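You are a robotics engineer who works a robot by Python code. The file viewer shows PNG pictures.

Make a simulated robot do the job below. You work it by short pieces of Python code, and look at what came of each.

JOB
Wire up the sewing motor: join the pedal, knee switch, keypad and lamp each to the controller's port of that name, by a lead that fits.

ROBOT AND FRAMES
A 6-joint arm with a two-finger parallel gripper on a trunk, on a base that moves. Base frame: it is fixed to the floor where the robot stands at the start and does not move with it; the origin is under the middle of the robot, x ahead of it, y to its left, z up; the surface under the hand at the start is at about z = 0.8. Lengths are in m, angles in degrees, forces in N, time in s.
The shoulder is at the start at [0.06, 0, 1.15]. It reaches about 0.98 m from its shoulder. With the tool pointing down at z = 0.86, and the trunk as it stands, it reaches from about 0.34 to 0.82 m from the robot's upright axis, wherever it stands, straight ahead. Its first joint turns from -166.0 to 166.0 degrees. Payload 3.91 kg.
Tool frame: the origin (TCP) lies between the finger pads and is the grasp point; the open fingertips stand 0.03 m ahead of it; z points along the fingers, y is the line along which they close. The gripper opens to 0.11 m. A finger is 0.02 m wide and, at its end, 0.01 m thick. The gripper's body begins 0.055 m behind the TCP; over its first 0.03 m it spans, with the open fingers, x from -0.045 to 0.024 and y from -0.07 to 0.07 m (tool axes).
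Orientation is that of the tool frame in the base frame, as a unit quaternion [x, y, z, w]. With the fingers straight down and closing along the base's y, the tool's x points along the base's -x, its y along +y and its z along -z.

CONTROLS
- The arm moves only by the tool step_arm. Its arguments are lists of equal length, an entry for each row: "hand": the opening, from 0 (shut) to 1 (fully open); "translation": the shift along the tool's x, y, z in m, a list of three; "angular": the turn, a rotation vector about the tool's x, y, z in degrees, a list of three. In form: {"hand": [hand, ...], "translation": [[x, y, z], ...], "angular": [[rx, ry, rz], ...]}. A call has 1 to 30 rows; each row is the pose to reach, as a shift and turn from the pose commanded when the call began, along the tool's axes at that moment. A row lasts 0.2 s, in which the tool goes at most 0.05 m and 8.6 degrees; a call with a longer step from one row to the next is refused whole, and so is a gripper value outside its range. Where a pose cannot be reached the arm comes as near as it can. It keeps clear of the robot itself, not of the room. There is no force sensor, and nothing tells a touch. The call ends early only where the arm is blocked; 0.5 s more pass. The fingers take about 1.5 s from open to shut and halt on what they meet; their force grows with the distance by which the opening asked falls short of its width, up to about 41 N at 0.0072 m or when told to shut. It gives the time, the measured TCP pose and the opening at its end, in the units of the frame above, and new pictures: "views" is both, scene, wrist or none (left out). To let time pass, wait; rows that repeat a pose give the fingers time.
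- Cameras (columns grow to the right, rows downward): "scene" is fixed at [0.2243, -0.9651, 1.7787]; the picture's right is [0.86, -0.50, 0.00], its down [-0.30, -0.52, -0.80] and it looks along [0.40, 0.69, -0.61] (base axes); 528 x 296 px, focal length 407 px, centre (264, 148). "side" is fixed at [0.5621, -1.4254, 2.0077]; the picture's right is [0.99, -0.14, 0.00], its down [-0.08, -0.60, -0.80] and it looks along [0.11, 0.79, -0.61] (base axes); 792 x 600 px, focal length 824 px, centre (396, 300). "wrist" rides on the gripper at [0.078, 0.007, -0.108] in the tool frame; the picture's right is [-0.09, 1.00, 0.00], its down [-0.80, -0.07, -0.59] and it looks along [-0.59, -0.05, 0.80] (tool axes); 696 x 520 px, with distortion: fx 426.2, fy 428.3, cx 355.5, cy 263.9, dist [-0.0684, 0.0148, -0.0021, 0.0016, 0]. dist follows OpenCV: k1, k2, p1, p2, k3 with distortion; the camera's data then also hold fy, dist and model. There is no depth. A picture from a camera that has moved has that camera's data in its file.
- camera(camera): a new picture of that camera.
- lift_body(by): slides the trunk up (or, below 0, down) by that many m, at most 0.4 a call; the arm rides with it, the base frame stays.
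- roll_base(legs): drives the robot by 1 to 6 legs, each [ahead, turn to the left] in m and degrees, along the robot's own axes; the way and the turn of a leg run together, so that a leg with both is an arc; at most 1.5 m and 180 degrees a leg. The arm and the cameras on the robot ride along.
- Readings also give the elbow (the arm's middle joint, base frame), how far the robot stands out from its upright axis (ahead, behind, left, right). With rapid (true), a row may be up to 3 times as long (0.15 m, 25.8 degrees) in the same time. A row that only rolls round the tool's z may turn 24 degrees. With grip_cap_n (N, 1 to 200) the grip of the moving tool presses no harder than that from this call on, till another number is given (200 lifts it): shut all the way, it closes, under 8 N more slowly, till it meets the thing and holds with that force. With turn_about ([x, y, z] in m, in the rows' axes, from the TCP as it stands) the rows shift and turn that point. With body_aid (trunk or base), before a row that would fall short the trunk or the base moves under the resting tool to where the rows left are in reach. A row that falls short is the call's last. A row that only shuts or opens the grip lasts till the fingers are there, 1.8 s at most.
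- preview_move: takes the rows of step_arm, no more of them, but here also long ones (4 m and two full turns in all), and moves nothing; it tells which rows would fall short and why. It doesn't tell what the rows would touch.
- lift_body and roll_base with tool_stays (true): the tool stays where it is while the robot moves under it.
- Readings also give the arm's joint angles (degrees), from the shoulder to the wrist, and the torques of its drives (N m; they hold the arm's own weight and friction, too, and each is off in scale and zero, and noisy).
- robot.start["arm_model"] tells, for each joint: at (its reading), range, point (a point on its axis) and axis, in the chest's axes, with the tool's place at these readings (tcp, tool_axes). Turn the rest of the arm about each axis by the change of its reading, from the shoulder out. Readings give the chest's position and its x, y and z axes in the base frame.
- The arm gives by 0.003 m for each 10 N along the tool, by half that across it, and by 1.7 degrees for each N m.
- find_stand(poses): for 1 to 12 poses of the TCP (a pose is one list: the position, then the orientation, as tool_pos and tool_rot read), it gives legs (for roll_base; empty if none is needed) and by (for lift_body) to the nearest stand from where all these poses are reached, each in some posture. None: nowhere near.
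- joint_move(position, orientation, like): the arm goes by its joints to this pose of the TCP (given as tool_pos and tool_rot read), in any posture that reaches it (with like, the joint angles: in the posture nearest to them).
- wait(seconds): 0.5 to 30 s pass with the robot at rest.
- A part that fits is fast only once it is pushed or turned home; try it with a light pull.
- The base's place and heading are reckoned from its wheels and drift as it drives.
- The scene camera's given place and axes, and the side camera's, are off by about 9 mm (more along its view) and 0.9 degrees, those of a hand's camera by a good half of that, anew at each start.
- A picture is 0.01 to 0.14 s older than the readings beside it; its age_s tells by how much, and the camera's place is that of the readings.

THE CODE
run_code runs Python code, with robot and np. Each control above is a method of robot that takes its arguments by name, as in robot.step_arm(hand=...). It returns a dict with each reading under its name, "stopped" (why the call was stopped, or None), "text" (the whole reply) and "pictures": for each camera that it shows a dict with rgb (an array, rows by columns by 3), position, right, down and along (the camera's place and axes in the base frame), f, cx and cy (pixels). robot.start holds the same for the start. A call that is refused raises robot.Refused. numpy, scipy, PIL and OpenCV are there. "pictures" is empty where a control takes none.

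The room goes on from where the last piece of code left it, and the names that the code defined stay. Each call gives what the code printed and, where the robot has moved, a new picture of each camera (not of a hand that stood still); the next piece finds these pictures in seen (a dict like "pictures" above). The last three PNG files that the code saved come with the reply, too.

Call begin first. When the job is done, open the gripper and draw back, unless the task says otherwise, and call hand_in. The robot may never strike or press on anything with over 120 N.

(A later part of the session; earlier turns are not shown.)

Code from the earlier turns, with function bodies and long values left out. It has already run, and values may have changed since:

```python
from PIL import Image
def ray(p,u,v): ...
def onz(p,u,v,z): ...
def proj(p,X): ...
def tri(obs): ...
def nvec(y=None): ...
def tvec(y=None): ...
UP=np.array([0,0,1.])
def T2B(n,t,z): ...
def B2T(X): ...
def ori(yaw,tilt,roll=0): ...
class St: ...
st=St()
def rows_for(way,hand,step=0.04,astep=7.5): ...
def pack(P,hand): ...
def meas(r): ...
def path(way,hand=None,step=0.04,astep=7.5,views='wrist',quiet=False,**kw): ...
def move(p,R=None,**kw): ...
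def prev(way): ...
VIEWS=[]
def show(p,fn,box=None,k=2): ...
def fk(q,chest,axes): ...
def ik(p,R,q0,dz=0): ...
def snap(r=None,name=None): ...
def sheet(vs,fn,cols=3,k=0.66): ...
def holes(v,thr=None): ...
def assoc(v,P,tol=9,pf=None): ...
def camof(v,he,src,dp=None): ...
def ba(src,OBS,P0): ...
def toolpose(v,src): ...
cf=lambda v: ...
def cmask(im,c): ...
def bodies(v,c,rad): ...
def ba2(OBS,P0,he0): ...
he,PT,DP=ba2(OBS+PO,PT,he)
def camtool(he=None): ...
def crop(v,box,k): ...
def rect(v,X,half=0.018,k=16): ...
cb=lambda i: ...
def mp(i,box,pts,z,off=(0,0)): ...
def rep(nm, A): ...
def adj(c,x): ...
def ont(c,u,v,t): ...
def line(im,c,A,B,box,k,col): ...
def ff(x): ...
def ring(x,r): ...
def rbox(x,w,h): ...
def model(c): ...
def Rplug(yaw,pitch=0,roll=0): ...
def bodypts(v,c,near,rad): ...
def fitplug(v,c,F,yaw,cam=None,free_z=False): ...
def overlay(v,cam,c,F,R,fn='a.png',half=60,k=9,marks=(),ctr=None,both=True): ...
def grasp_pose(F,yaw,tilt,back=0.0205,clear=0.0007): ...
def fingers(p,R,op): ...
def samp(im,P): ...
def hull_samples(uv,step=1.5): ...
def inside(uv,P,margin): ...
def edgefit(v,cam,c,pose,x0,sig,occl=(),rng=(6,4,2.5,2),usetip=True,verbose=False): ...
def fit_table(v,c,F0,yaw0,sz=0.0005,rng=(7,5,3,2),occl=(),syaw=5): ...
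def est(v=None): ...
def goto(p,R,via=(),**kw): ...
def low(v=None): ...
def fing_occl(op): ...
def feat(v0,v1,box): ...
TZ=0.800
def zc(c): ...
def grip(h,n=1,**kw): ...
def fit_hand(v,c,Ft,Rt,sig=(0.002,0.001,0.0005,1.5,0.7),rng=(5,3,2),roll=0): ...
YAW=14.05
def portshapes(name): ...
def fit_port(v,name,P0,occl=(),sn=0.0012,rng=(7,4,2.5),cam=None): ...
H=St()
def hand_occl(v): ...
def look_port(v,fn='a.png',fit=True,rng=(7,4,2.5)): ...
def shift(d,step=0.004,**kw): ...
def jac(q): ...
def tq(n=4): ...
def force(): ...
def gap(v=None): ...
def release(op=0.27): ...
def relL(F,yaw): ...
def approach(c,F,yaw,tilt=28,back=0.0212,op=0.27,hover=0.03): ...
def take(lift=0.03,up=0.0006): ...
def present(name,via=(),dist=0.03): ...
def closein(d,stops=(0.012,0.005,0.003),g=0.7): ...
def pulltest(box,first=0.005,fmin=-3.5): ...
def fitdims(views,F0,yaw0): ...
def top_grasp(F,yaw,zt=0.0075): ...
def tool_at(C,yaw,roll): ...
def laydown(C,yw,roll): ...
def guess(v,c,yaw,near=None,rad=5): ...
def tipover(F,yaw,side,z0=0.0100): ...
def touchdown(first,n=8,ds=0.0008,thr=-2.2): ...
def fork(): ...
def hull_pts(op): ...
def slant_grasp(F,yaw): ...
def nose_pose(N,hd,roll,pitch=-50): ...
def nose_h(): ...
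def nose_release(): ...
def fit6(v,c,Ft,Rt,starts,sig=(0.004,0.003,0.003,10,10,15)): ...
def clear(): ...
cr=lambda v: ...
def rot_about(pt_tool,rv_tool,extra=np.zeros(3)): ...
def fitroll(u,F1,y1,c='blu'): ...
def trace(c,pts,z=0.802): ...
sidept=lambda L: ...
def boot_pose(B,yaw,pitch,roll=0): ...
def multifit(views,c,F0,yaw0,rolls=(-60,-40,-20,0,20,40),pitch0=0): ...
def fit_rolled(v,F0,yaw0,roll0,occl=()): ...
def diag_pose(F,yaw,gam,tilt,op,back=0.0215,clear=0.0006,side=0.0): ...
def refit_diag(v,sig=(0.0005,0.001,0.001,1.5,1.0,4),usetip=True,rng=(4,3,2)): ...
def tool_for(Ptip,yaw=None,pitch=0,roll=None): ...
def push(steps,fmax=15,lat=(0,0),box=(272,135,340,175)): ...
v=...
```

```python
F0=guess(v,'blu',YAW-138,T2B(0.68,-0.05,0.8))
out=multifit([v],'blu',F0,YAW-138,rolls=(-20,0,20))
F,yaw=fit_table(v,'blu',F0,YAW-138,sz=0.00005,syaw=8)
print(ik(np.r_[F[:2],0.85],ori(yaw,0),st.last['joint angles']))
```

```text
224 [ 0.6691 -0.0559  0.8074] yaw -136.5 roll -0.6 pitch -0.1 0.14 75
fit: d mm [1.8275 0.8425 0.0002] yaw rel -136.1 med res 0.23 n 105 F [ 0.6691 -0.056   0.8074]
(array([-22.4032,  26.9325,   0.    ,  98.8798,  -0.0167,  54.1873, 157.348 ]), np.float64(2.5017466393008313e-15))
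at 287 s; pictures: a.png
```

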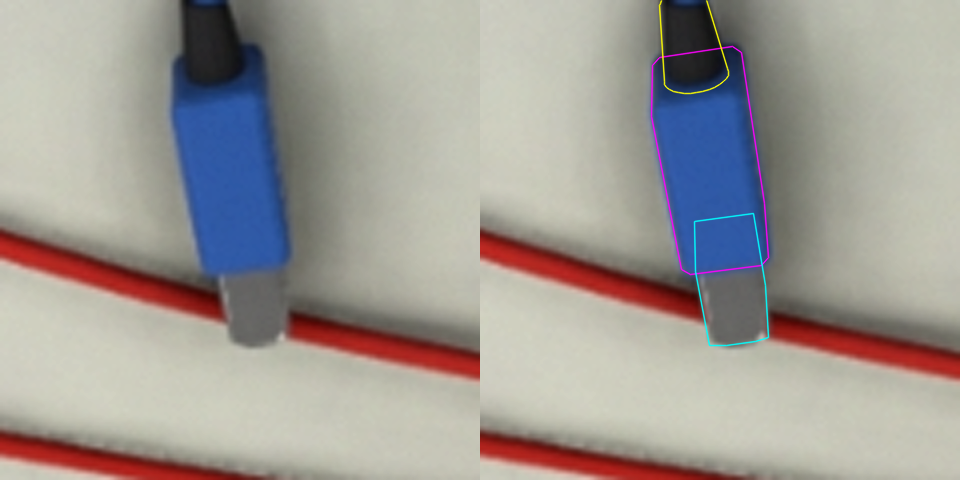

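```python
top_grasp(F,yaw,zt=0.0108)
H.Rt=ori(0,0).T@Rplug(0);H.Ft[1]=0;print(H.Ft)
way=[tool_at(T2B(0.67,-0.07,0.87),YAW-135,0),tool_at(T2B(0.63,-0.22,0.89),YAW-115,0),tool_at(T2B(0.63,-0.38,0.89),YAW-90,0),tool_at(T2B(0.68,-0.52,0.90),YAW-65,0)]
q=np.array(st.last['joint angles'])
for w in way+[tool_at(T2B(0.71,-0.55,0.915),YAW-60,ro) for ro in(0,30,60,85,105)]:
    q,c=ik(*w,q);B=B2T(w[0]+hull_pts(0.011)[0]@w[1].T);print(q.round(0),round(c,6),(B[:,2].min()-TZ).round(3),B[:,0].max().round(3),B2T(w[0]-w[1][:,2]*0.205))
v=goto(*way[-1],via=way[:-1],step=0.02,astep=5)
```

```text
fit: d mm [ 0.0711 -0.8615  0.0046] yaw rel -136.0 med res 0.21 n 129 F [ 0.6691 -0.0569  0.8074]
fit: d mm [-0.5659  0.604   0.0009] yaw rel -136.2 med res 0.24 n 147 F [ 0.6686 -0.0563  0.8074]
tip height 11.724443876463653
[-12.6138  -0.017   34.367 ]
opening 0.0114 None
opening 0.0114 None
in hand: d mm [-0.903   0.0109  0.0221] yaw,pitch [-0.   0.1] res 0.14 n 61
[-0.0117  0.      0.0343]
[-21.  23.   0.  96.  -0.  61. 155.] 0.0 0.159 0.764 [ 0.6697 -0.0703  1.1093]
[ -5.  13.   0. 108.  -0.  60. 119.] 0.0 0.179 0.703 [ 0.6298 -0.2204  1.1293]
[ 15.  15.   0. 105.  -0.  60.  74.] 0.0 0.179 0.7 [ 0.63   -0.3805  1.1293]
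[27. 28.  0. 84. -0. 69. 37.] 0.0 0.189 0.754 [ 0.6802 -0.5204  1.1393]
[28. 33.  0. 72. -0. 75. 31.] 0.0 0.204 0.783 [ 0.7102 -0.5504  1.1543]
[38. 27.  0. 88. 33. 59.  5.] 0.0 0.157 0.736 [ 0.6068 -0.6105  1.1223]
[ 47.  29.   0.  99.  71.  63. -30.] 0.0 0.099 0.686 [ 0.531  -0.6545  1.0347]
[ 50.  37.   0. 103.  93.  81. -50.] 0.0 0.053 0.657 [ 0.5041 -0.6702  0.9359]
[ 50.  46.   0. 103. 106.  98. -59.] 0.0 0.013 0.663 [ 0.5103 -0.6665  0.8531]
at [ 0.6759 -0.5216  0.9324] err mm [-3.5734  0.0319  1.2366] deg [-0.15 -0.27 -0.29] open 0.0114 q [27.1, 27.2, 0.0, 84.6, 0.3, 68.4, 36.9]
at 298 s; pictures: scene, wrist, side, a.png, b.png
```

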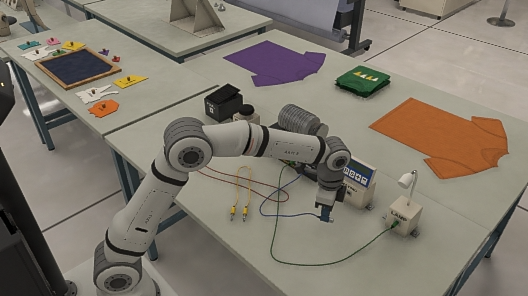

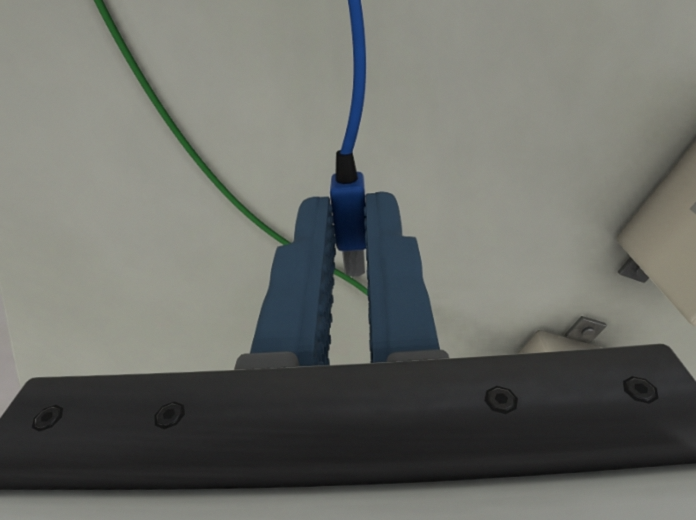

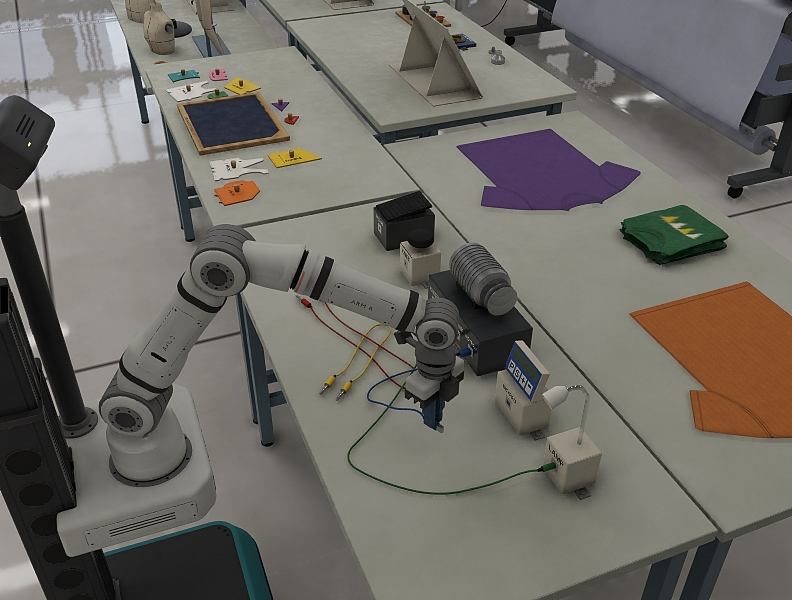

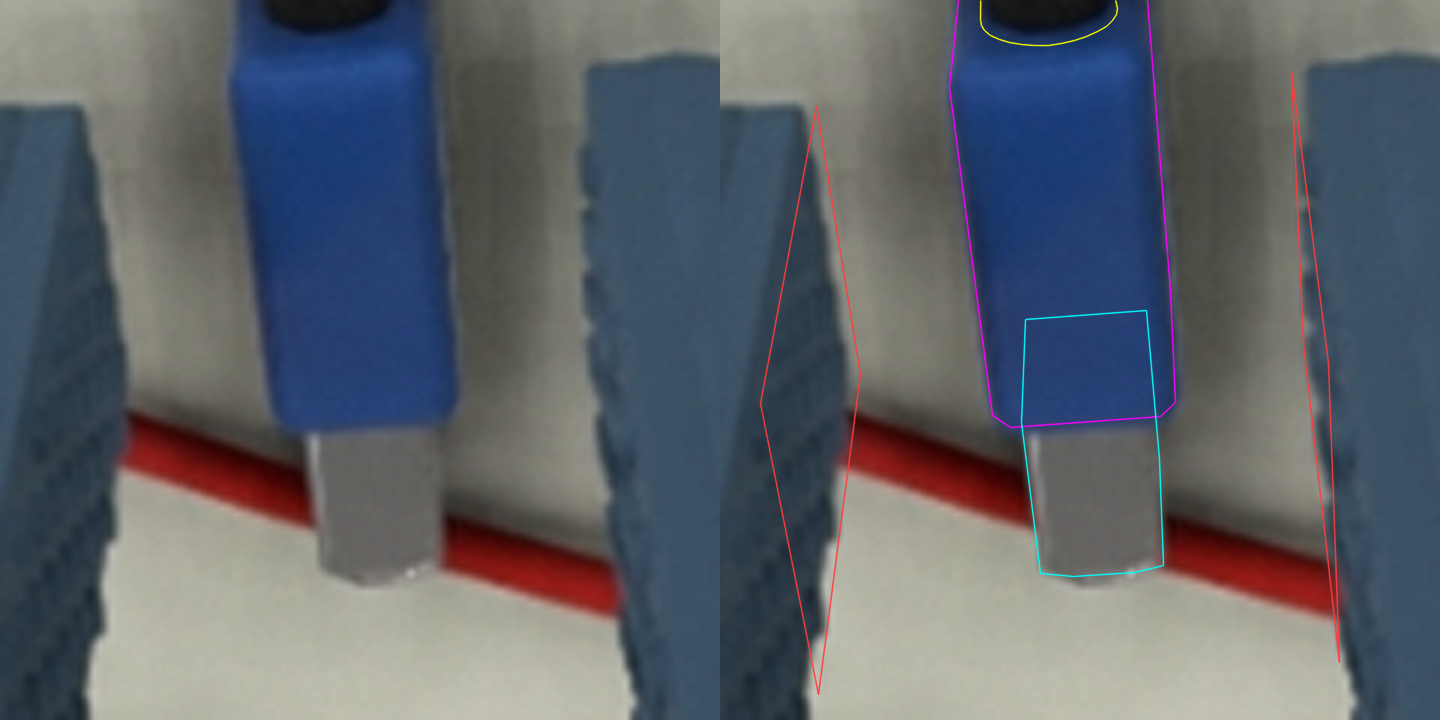

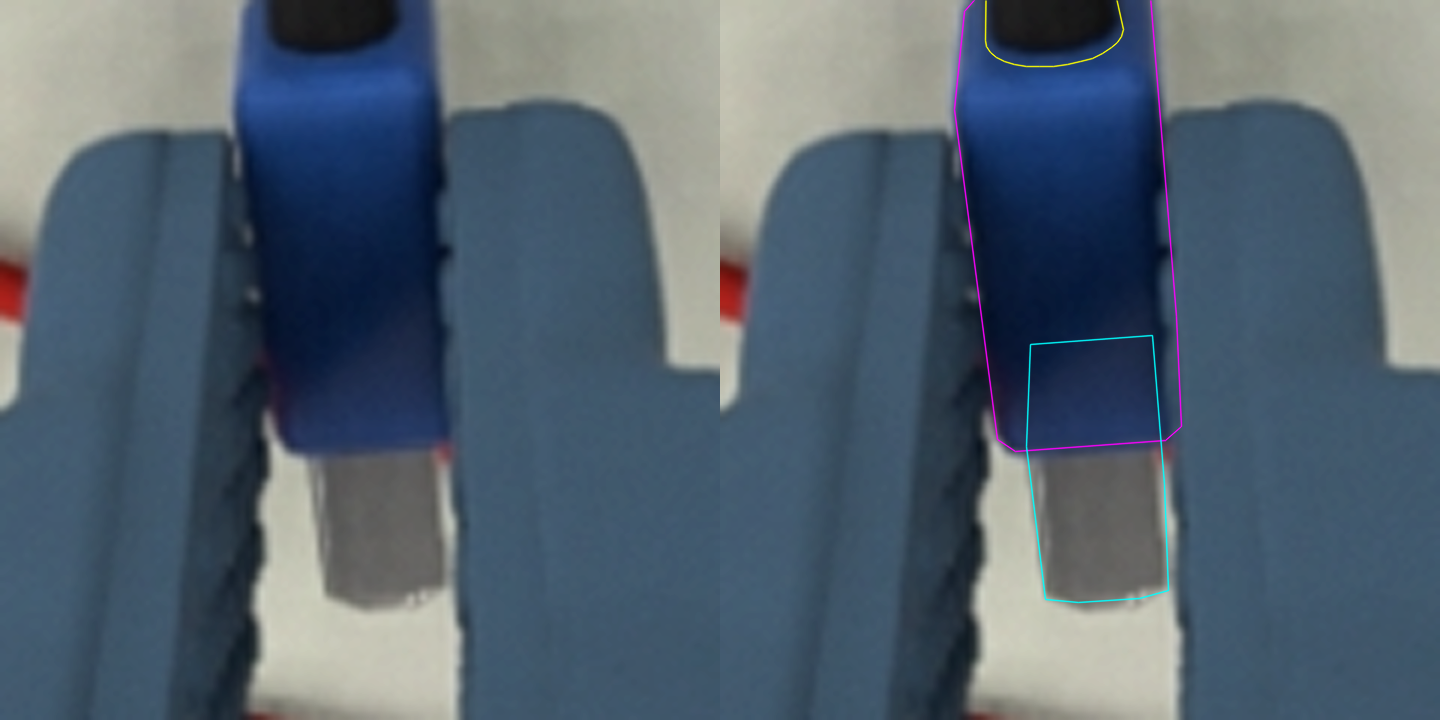

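```python
yw=YAW-60;C=T2B(0.705,-0.545,0)
at=lambda z,ro:tool_at(np.r_[C[:2],z],yw,ro)
way=[at(0.93,30),at(0.95,70),at(0.955,108)]
v=goto(*way[-1],via=way[:-1],step=0.02,astep=4);print(clear())
sd=robot.camera(camera='side')['pictures']['side'];show(sd,'b.png',(290,300,560,540),4)
way=[at(0.90,82),at(0.86,62),at(TZ+0.02,47)]
v=goto(*way[-1],via=way[:-1],step=0.015,astep=4);print(clear())
v=touchdown(0.006,n=10)
show(v,'a.png',(250,120,450,320),4)
```

```text
at [ 0.6804 -0.5632  0.9432] err mm [-0.4415 -1.4181  1.166 ] deg [-0.17 -0.27 -0.21] open 0.0114 q [49.1, 42.8, 0.0, 104.1, 107.9, 99.9, -57.0]
(np.float64(0.046), np.float64(0.1249))
at [ 0.6803 -0.5554  0.8446] err mm [-3.868   1.3838  2.5838] deg [-0.11 -0.02 -0.03] open 0.0114 q [43.8, 33.0, 0.0, 101.3, 63.0, 52.4, -28.9]
(np.float64(0.0309), np.float64(0.011))
centre h 15.8 [-0.   0.1  0.3]
centre h 13.1 [-1.7  0.8  1.3]
centre h 13.4 [-0.4  0.3  0.5]
centre h 12.2 [-2.2  1.   1.6]
centre h 12.2 [-2.4  1.   2.1]
centre h 12.3 [-0.1  0.3  0.3]
centre h 10.4 [-2.   0.9  1.2]
centre h 10.5 [-0.3  0.1  0. ]
centre h 10.5 [-1.7  0.7  0.7]
centre h 9.7 [ 0.2  1.7 -4.6]
at 314 s; pictures: scene, wrist, side, b.png, a.png
```

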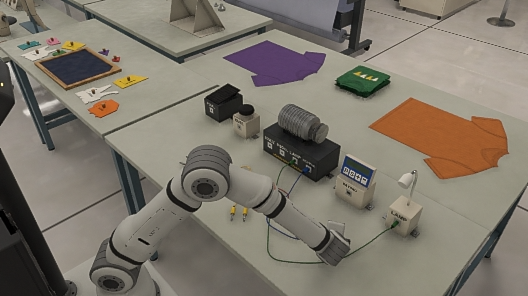

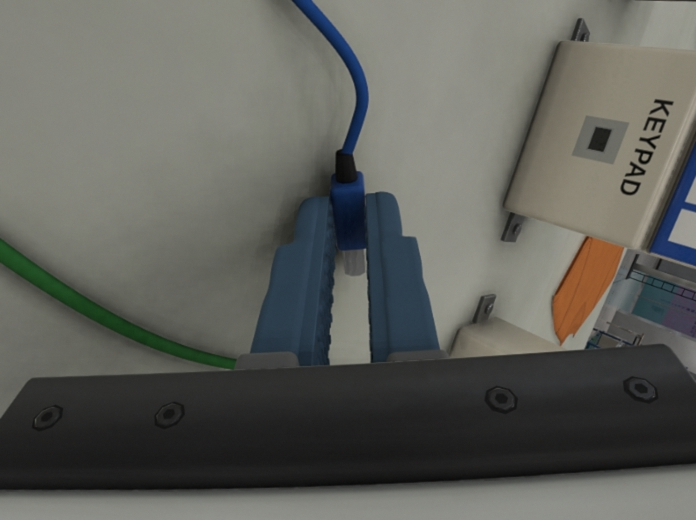

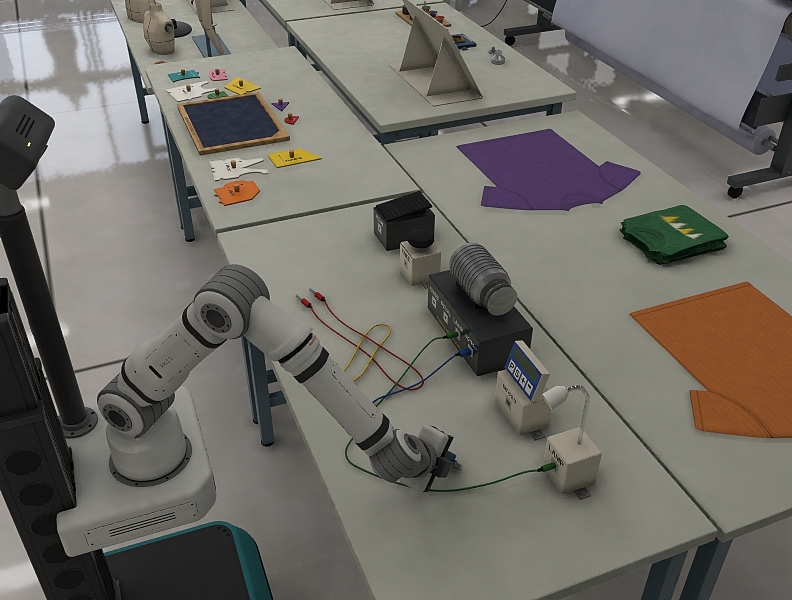

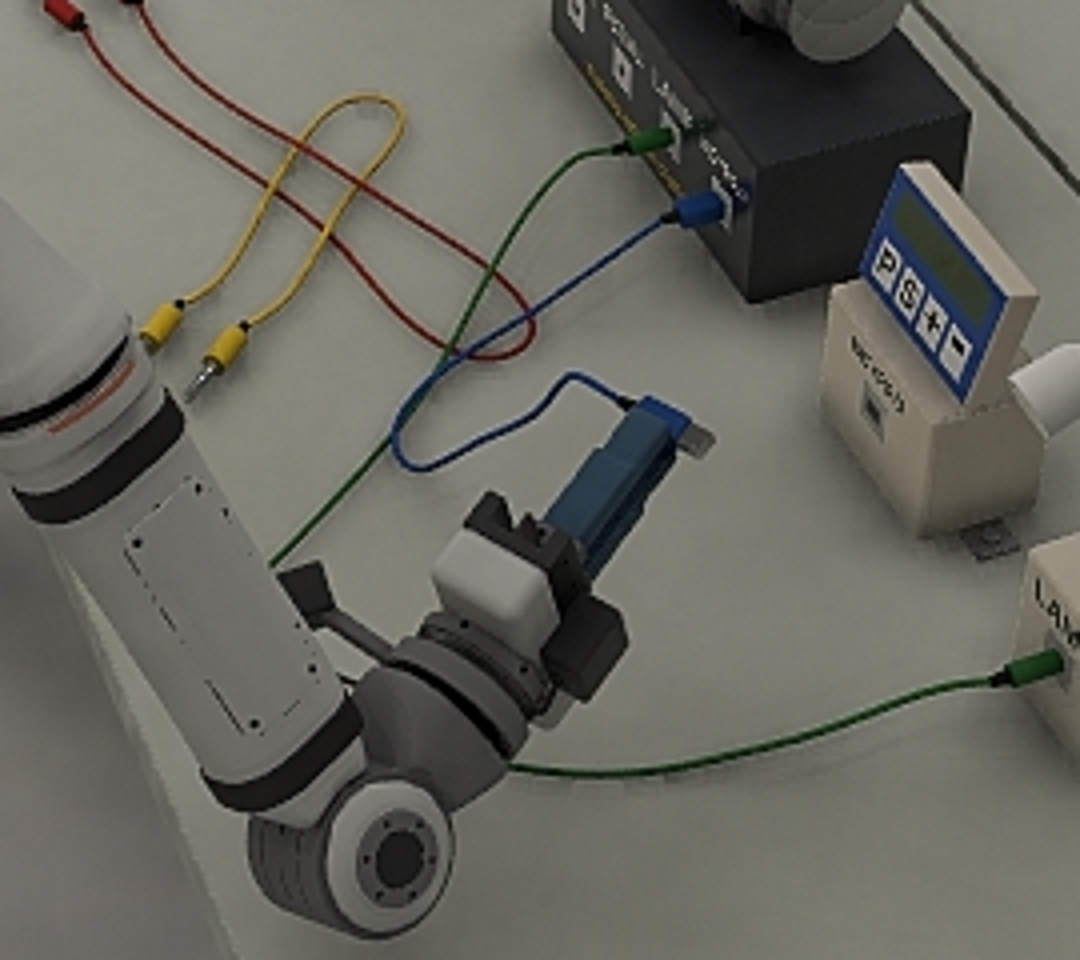

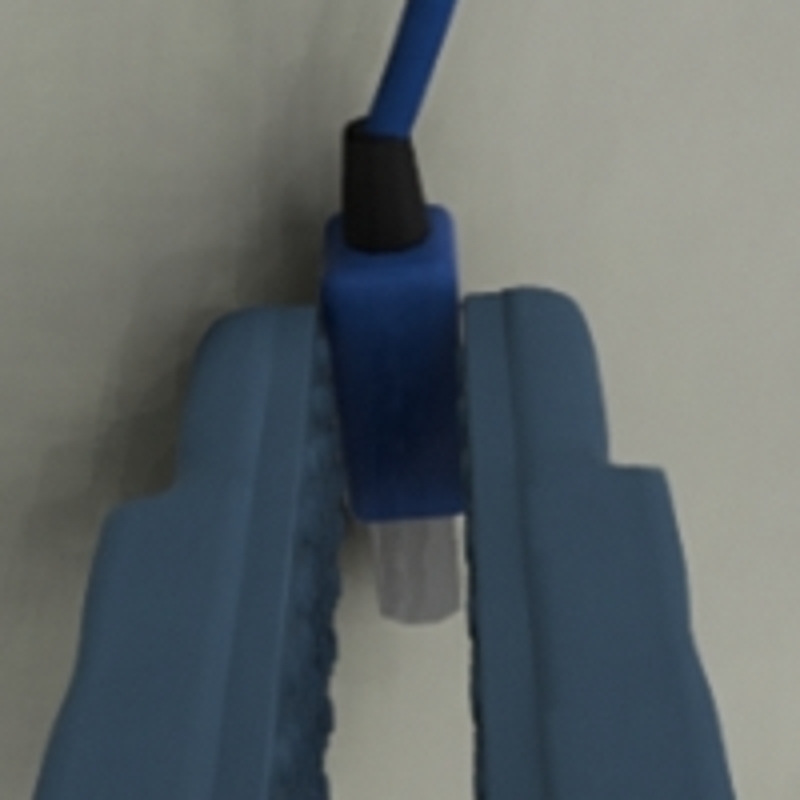

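```python
fork()
```

```text
opening 0.0135 None
[-3.0599  2.4855 -2.662 ]
[-5.3082  0.6236 -3.1678]
[-4.5555 -0.9272 -2.8974]
[-6.5969  0.6618 -2.491 ]
at 319 s; pictures: scene, wrist, side, a.png
```

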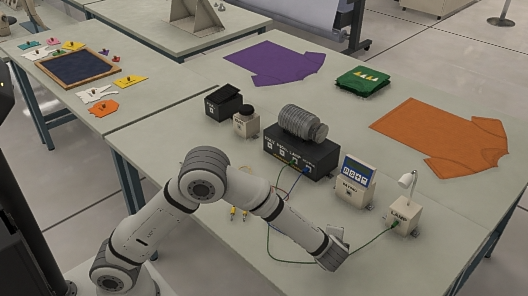

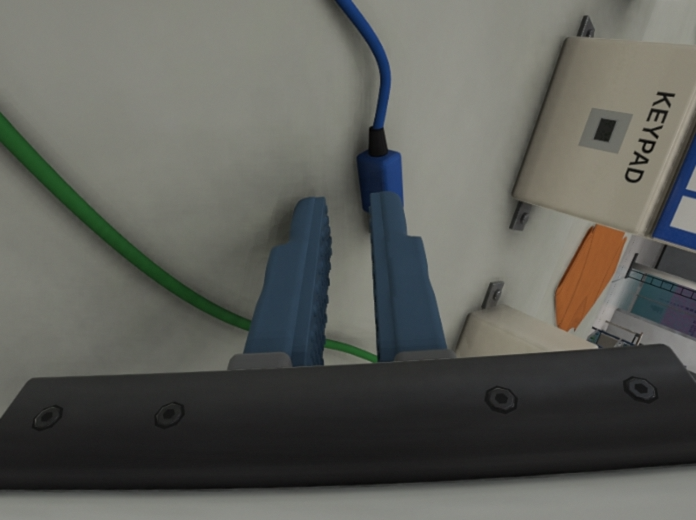

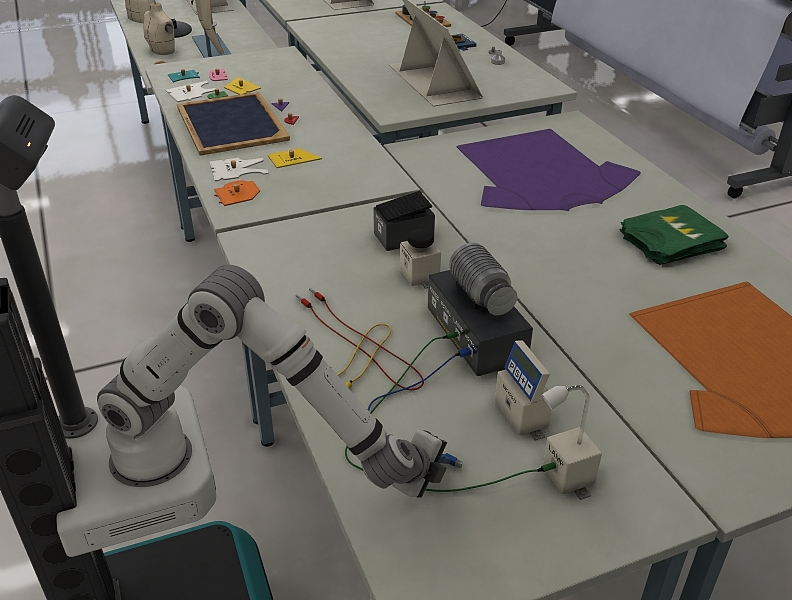

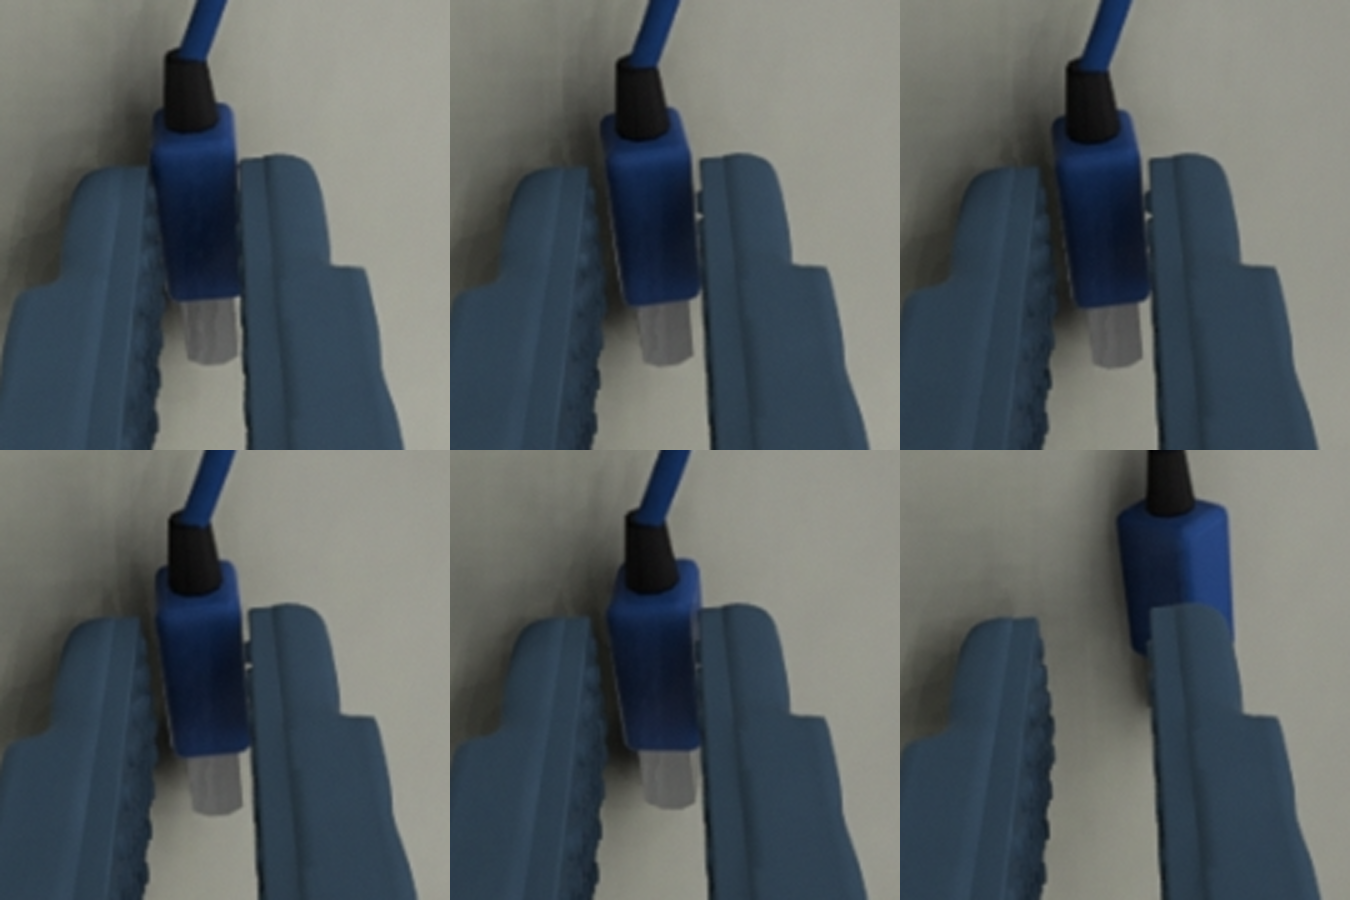

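```python
va=snap(move(st.p+UP*0.02,step=0.005,quiet=True))
r=path([(st.p+UP*0.02,st.R),(T2B(0.685,-0.53,0.875),ori(yw,28))],hand=0.5,step=0.015,astep=5);v=snap(r)
F0=guess(v,'blu',yw,T2B(0.70,-0.55,0.8));F0[2]=TZ+0.008
out=multifit([va,v],'blu',F0,yw,rolls=(-20,0,20,40,60,90))
```

```text
at [ 0.6849 -0.5301  0.8787] err mm [-0.0782 -0.0594  3.7   ] deg [-0.32 -0.12  0.29] open 0.0547 q [21.6, 22.8, 0.0, 104.9, -31.7, 33.2, 60.9]
250 [ 0.7126 -0.5523  0.808 ] yaw -58.0 roll 0.1 pitch 1.0 0.06 85
251 [ 0.7129 -0.5503  0.8095] yaw -57.3 roll -0.1 pitch -1.2 0.1 92
at 323 s; pictures: scene, wrist, side, a.png
```

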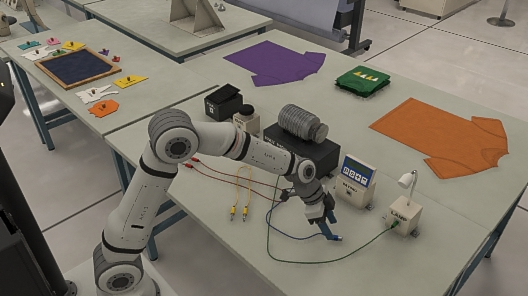

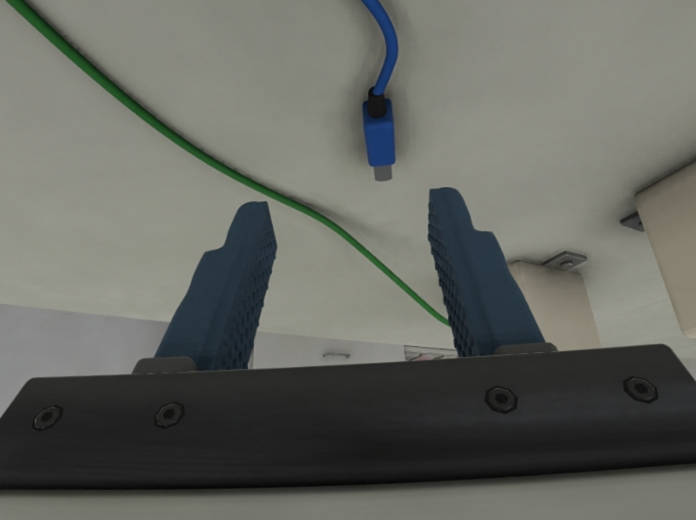

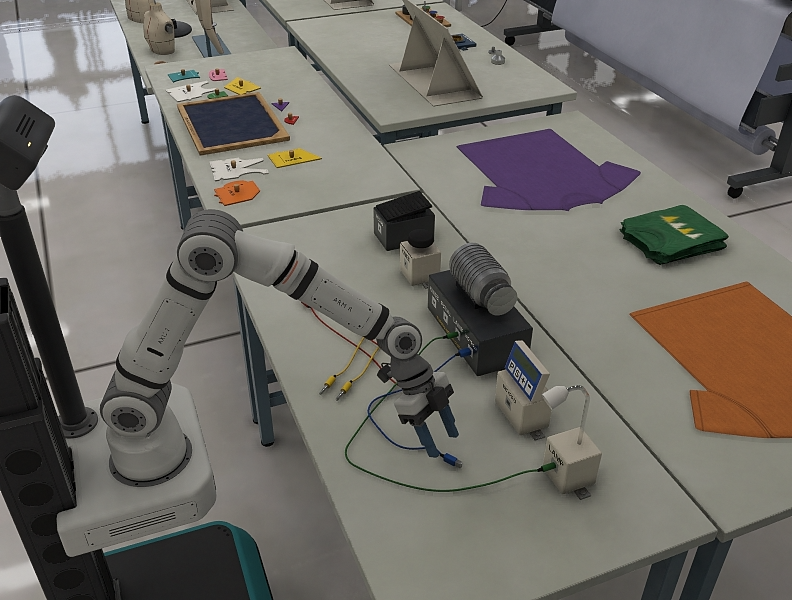

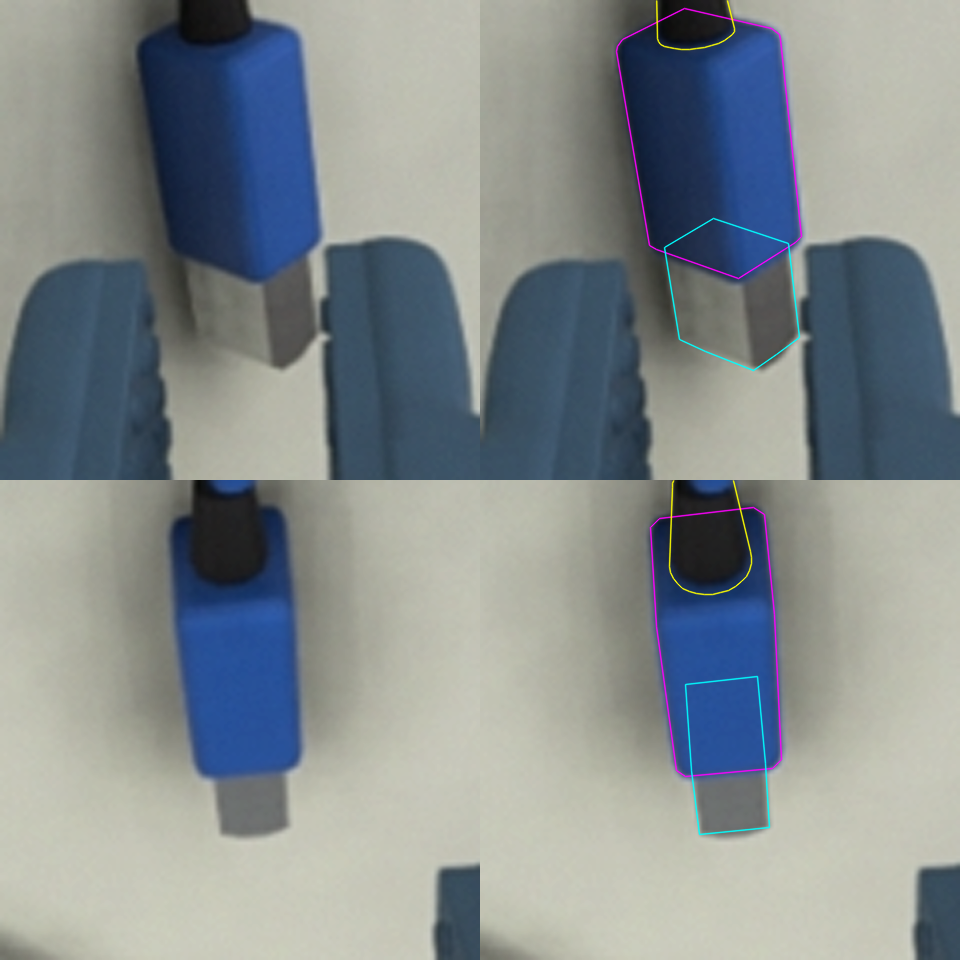

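```python
F,yaw=fit_table(v,'blu',np.r_[out[1][0][:2],zc('blu')],YAW-57.5,sz=0.00005)
top_grasp(F,yaw,zt=0.0112)
H.Rt=ori(0,0).T@Rplug(0);H.Ft[1]=0;print(H.Ft)
def tool_at2(P_,h,pitch,roll):
    R=Rplug(YAW+h,pitch,roll)@H.Rt.T;return T2B(*P_)-R@(H.Ft-H.Rt[:,0]*0.0122),R
up_=[tool_at2((0.70,-0.545,0.88),-60,0,15),tool_at2((0.70,-0.545,0.93),-60,0,50),tool_at2((0.70,-0.545,0.965),-60,0,112)]
flex=[tool_at2((0.66,-0.62,0.965),-75,25,112),tool_at2((0.70,-0.50,0.965),-55,-30,110)]
q=np.array(st.last['joint angles'])
for w in up_+flex:
    q,c=ik(*w,q);B=B2T(w[0]+hull_pts(0.011)[0]@w[1].T);boot=w[0]+w[1]@(H.Ft-H.Rt[:,0]*0.0345)
    print(q.round(0),round(c,6),(B[:,2].min()-TZ).round(3),B[:,0].max().round(3),B2T(w[0]-w[1][:,2]*0.205),'span',np.linalg.norm(boot-(PT['cKEY']-nvec()*0.035)).round(3))
```

```text
fit: d mm [ 1.5821 -2.486   0.0095] yaw rel -57.3 med res 0.38 n 120 F [ 0.7144 -0.5528  0.8074]
fit: d mm [-1.2976  0.8928  0.0015] yaw rel -57.0 med res 0.18 n 136 F [ 0.7131 -0.5519  0.8074]
fit: d mm [0.6717 0.3125 0.0002] yaw rel -57.1 med res 0.28 n 148 F [ 0.7138 -0.5516  0.8074]
tip height 12.383338626276718
[-11.693    0.0437  34.9948]
opening 0.011 None
opening 0.011 None
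in hand: d mm [-0.8764  0.3066  2.0105] yaw,pitch [0.5 0.2] res 0.16 n 60
[-0.0108  0.      0.033 ]
[33. 29.  0. 86. 16. 59. 18.] 0.0 0.147 0.752 [ 0.6474 -0.5771  1.1099] span 0.267
[ 45.  25.   0.  97.  59.  60. -19.] 0.0 0.133 0.693 [ 0.5431 -0.6378  1.083 ] span 0.278
[ 49.  43.   0. 105. 110. 103. -57.] 0.0 0.05 0.665 [ 0.5099 -0.657   0.8758] span 0.29
[ 57.  43.   0. 102. 107. 102. -81.] 0.0 0.051 0.623 [ 0.4572 -0.7153  0.8848] span 0.363
[ 46.  36.   0. 116. 114.  97. -32.] 0.0 0.056 0.647 [ 0.4944 -0.5965  0.8938] span 0.265
at 329 s; pictures: scene, wrist, side, a.png, b.png
```

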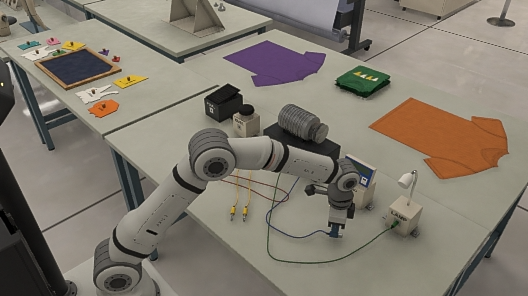

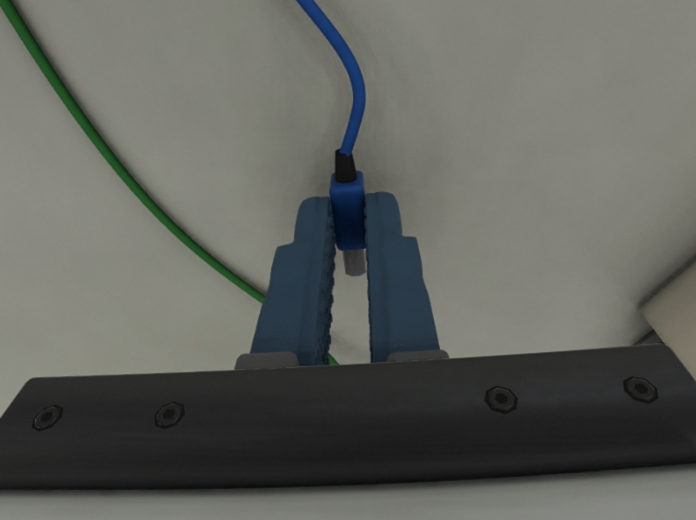

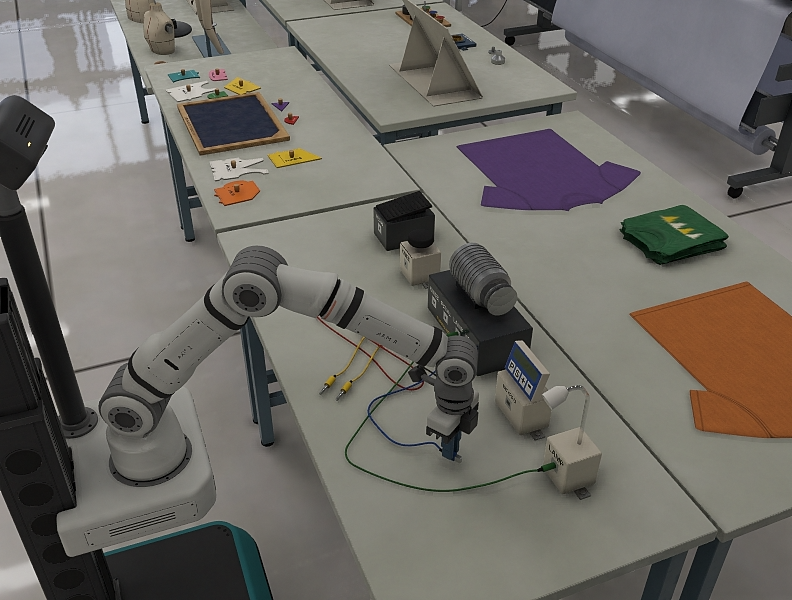

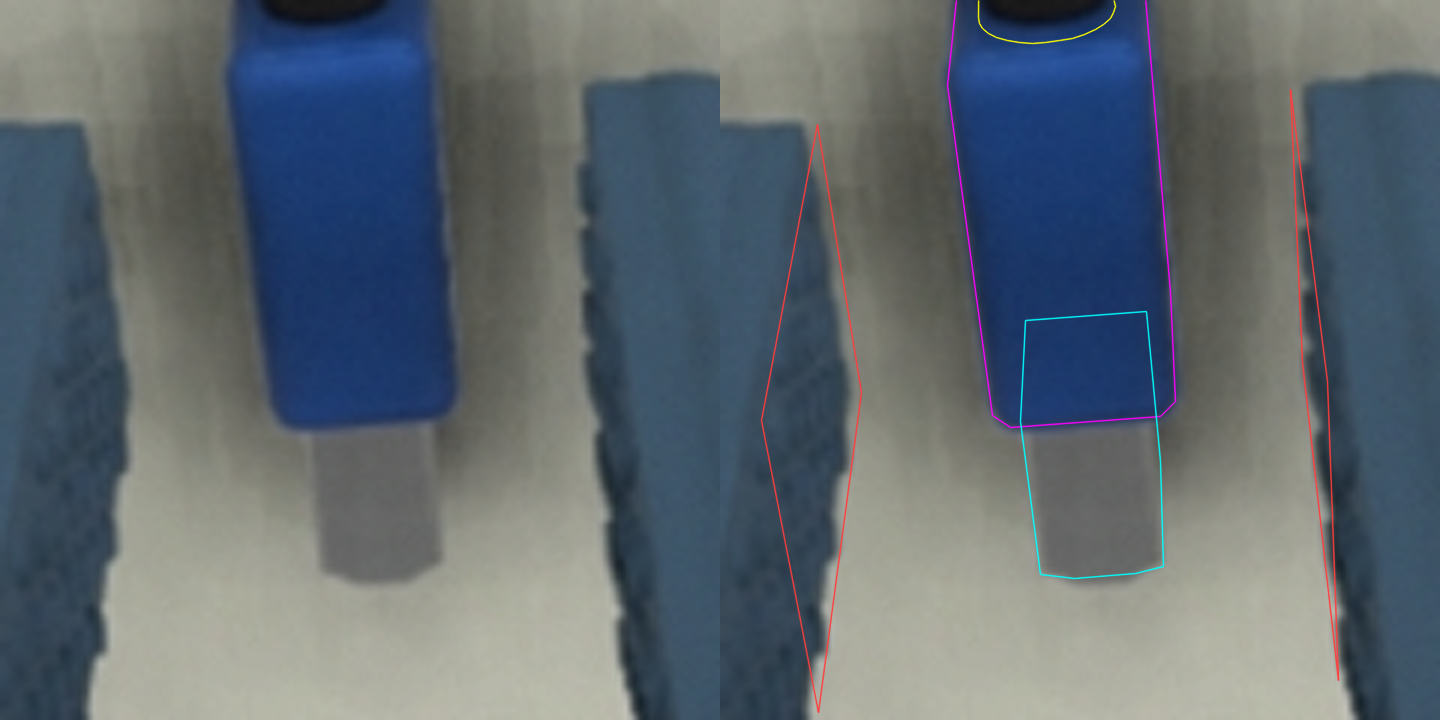

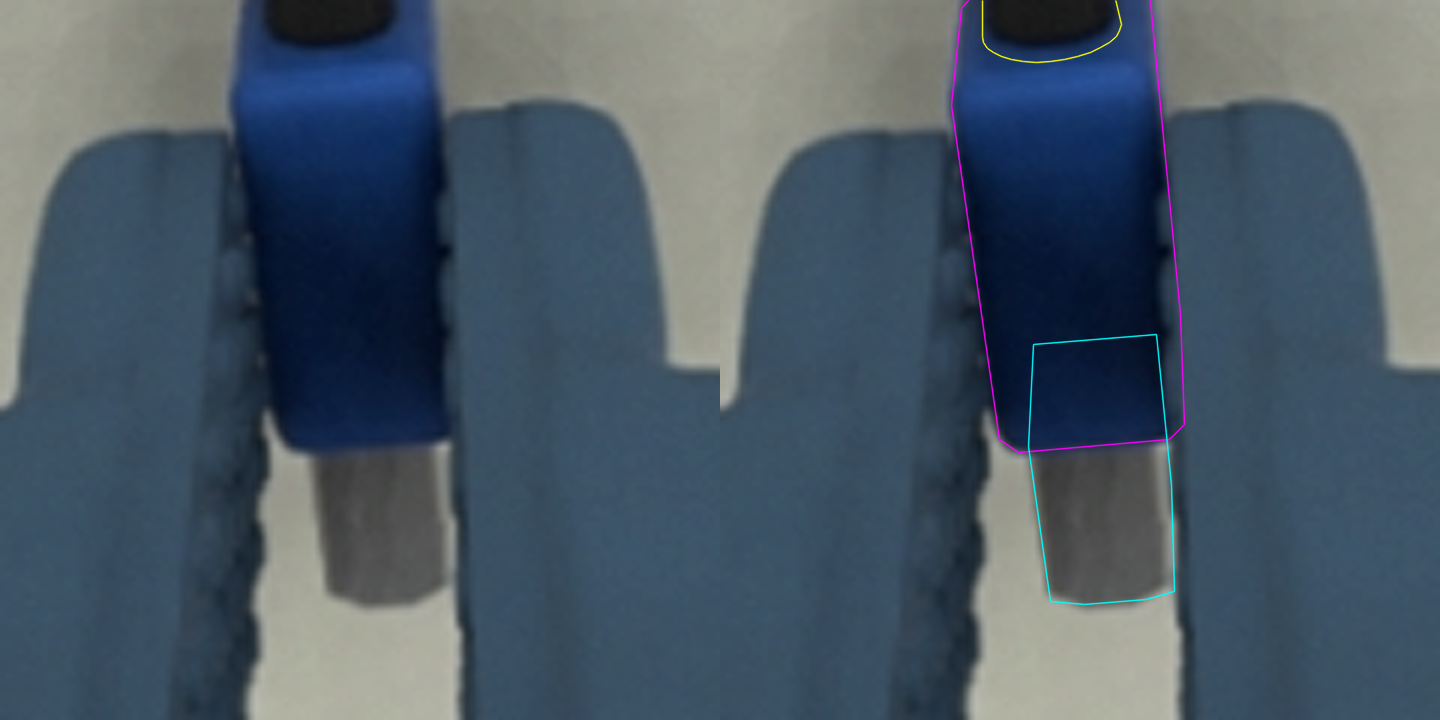

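```python
H.Ft=np.array([-0.0116,0,0.0346])
def sideshot(box=(300,300,560,540),k=2.5): return crop(robot.camera(camera='side')['pictures']['side'],box,k)
v=goto(*up_[-1],via=up_[:-1],step=0.02,astep=4);ims=[sideshot()]
for i in range(3):
    v=goto(*flex[0],step=0.015,astep=5,quiet=True)
    if i==0: ims.append(sideshot())
    st.last=robot.wait(seconds=5)
    v=goto(*flex[1],step=0.015,astep=5,quiet=True)
    if i==0: ims.append(sideshot())
v=goto(*up_[-1],step=0.015,astep=5);st.last=robot.wait(seconds=20);ims.append(sideshot())
sheet(ims,'a.png',2,1)
```

```text
at [ 0.6752 -0.5605  0.9511] err mm [-1.4702  0.9338  1.5755] deg [-0.21 -0.01  0.16] open 0.011 q [49.0, 42.9, 0.0, 104.9, 110.1, 103.2, -57.5]
at [ 0.674  -0.5623  0.951 ] err mm [-1.7837 -0.3138  1.427 ] deg [ 0.08 -0.21  0.25] open 0.011 q [49.0, 43.2, 0.0, 104.6, 110.0, 103.6, -57.1]
at 388 s; pictures: scene, wrist, side, a.png
```

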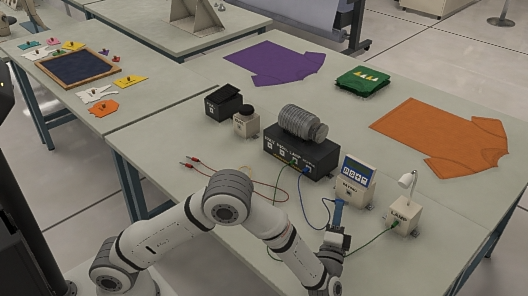

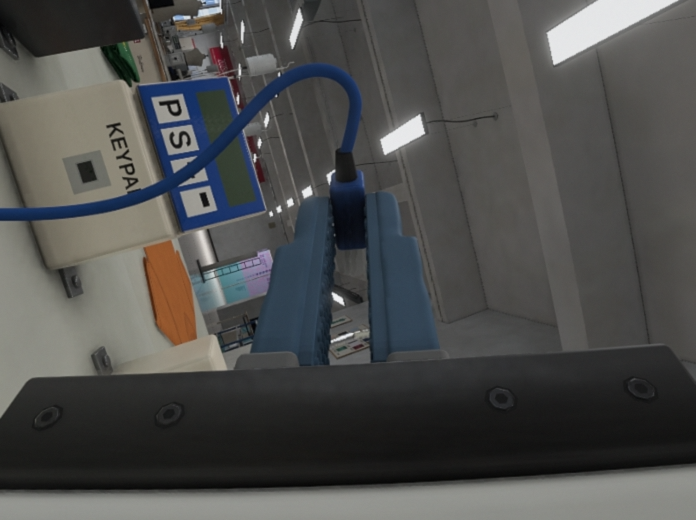

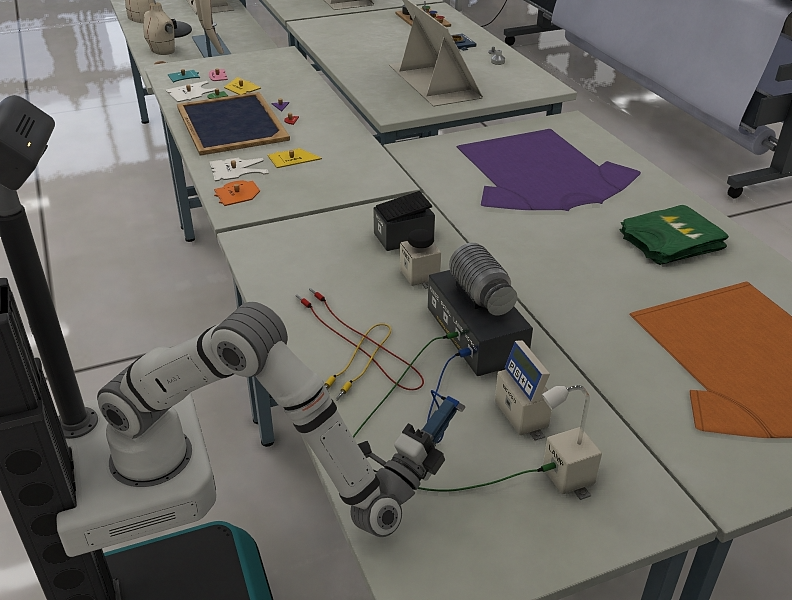

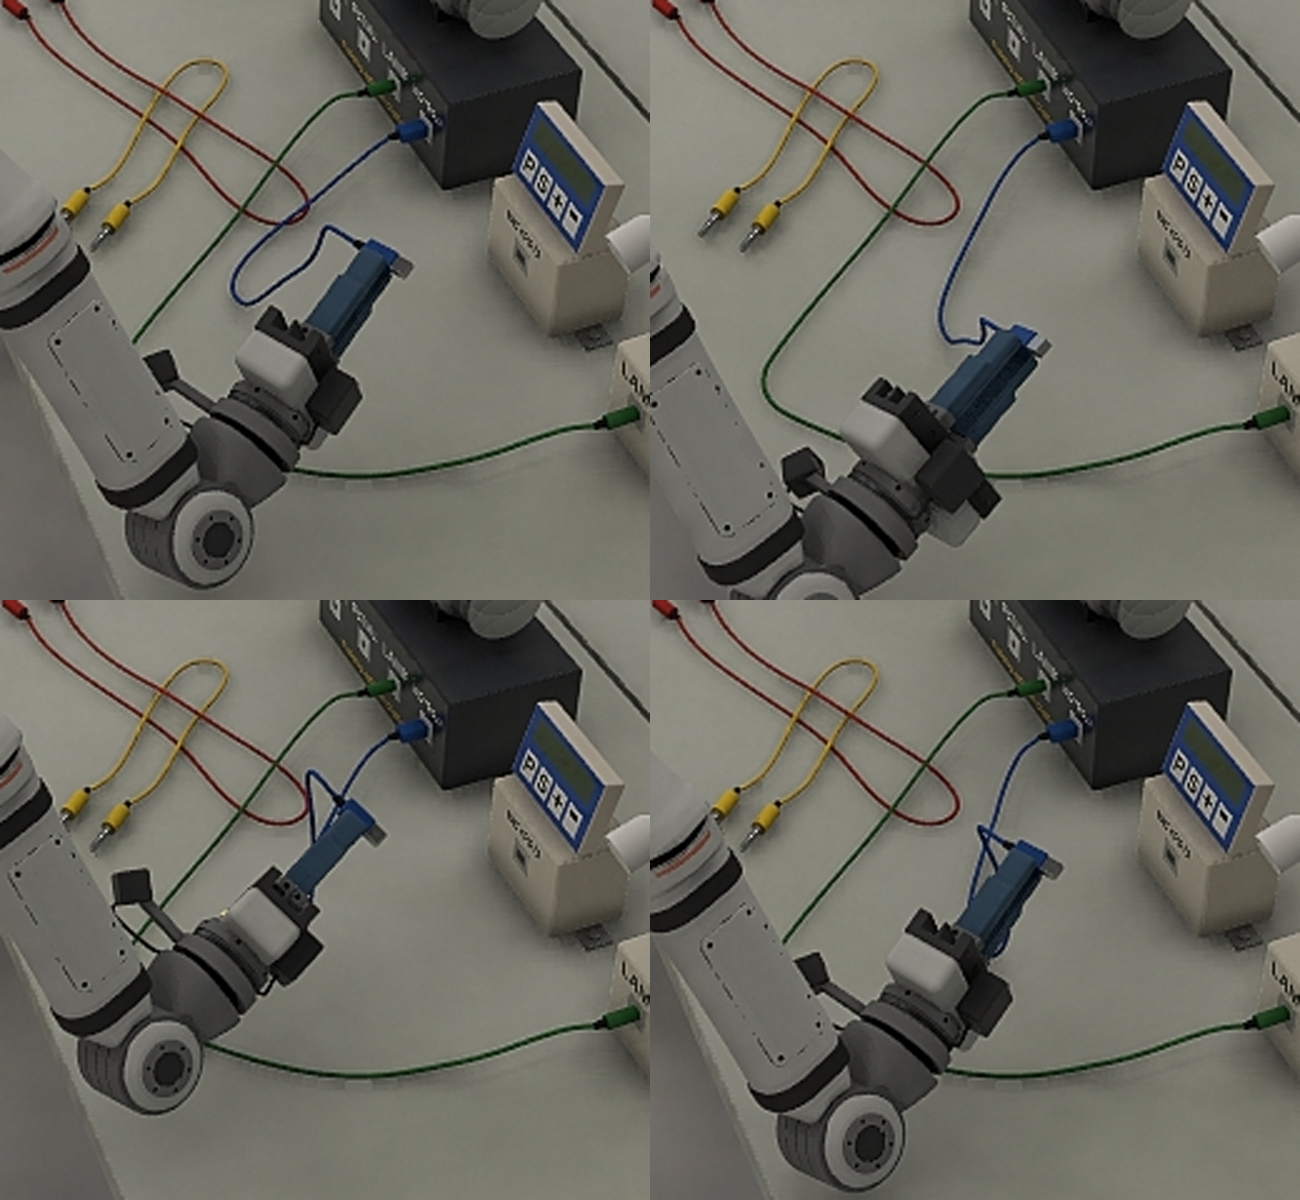

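```python
way=[tool_at2((0.675,-0.60,0.925),-68,0,95),tool_at2((0.67,-0.615,0.89),-70,0,78),tool_at2((0.69,-0.59,0.855),-62,0,62),tool_at2((0.705,-0.57,0.82),-55,0,50)]
for w in way: print((w[0]+hull_pts(0.011)[0]@w[1].T)[:,2].min()-TZ)
v=goto(*way[-1],via=way[:-1],step=0.015,astep=4);print(clear());a=sideshot(k=4);Image.fromarray(a).save('b.png')
v=touchdown(0.005,n=12,ds=0.001)
fork()
```

```text
0.04353520815974299
0.04015855544590485
0.03525832052549083
0.023970658809585377
at [ 0.6845 -0.5853  0.8435] err mm [-0.6747  0.0428  3.8424] deg [-0.31 -0.4  -0.08] open 0.011 q [46.6, 37.4, 0.0, 94.7, 61.6, 59.4, -31.8]
(np.float64(0.0254), np.float64(0.0107))
centre h 14.3 [ 0.8 -0.4 -0.1]
centre h 13.3 [ 0.3 -0.1 -0.5]
centre h 11.0 [-0.2  0.1 -0.4]
centre h 11.0 [ 0.3 -0.1 -0.4]
centre h 10.4 [ 1.5 -0.6 -1.2]
centre h 10.4 [ 0.5 -0.7 -2.1]
centre h 10.4 [ 0.5 -0.4 -2.6]
opening 0.0138 None
[-1.3896 -0.7527 -4.4002]
[-1.8872 -2.4626 -4.6683]
[-3.4563 -0.8168 -4.2851]
[-4.1076 -0.276  -3.7311]
at 402 s; pictures: scene, wrist, side, b.png, a.png
```

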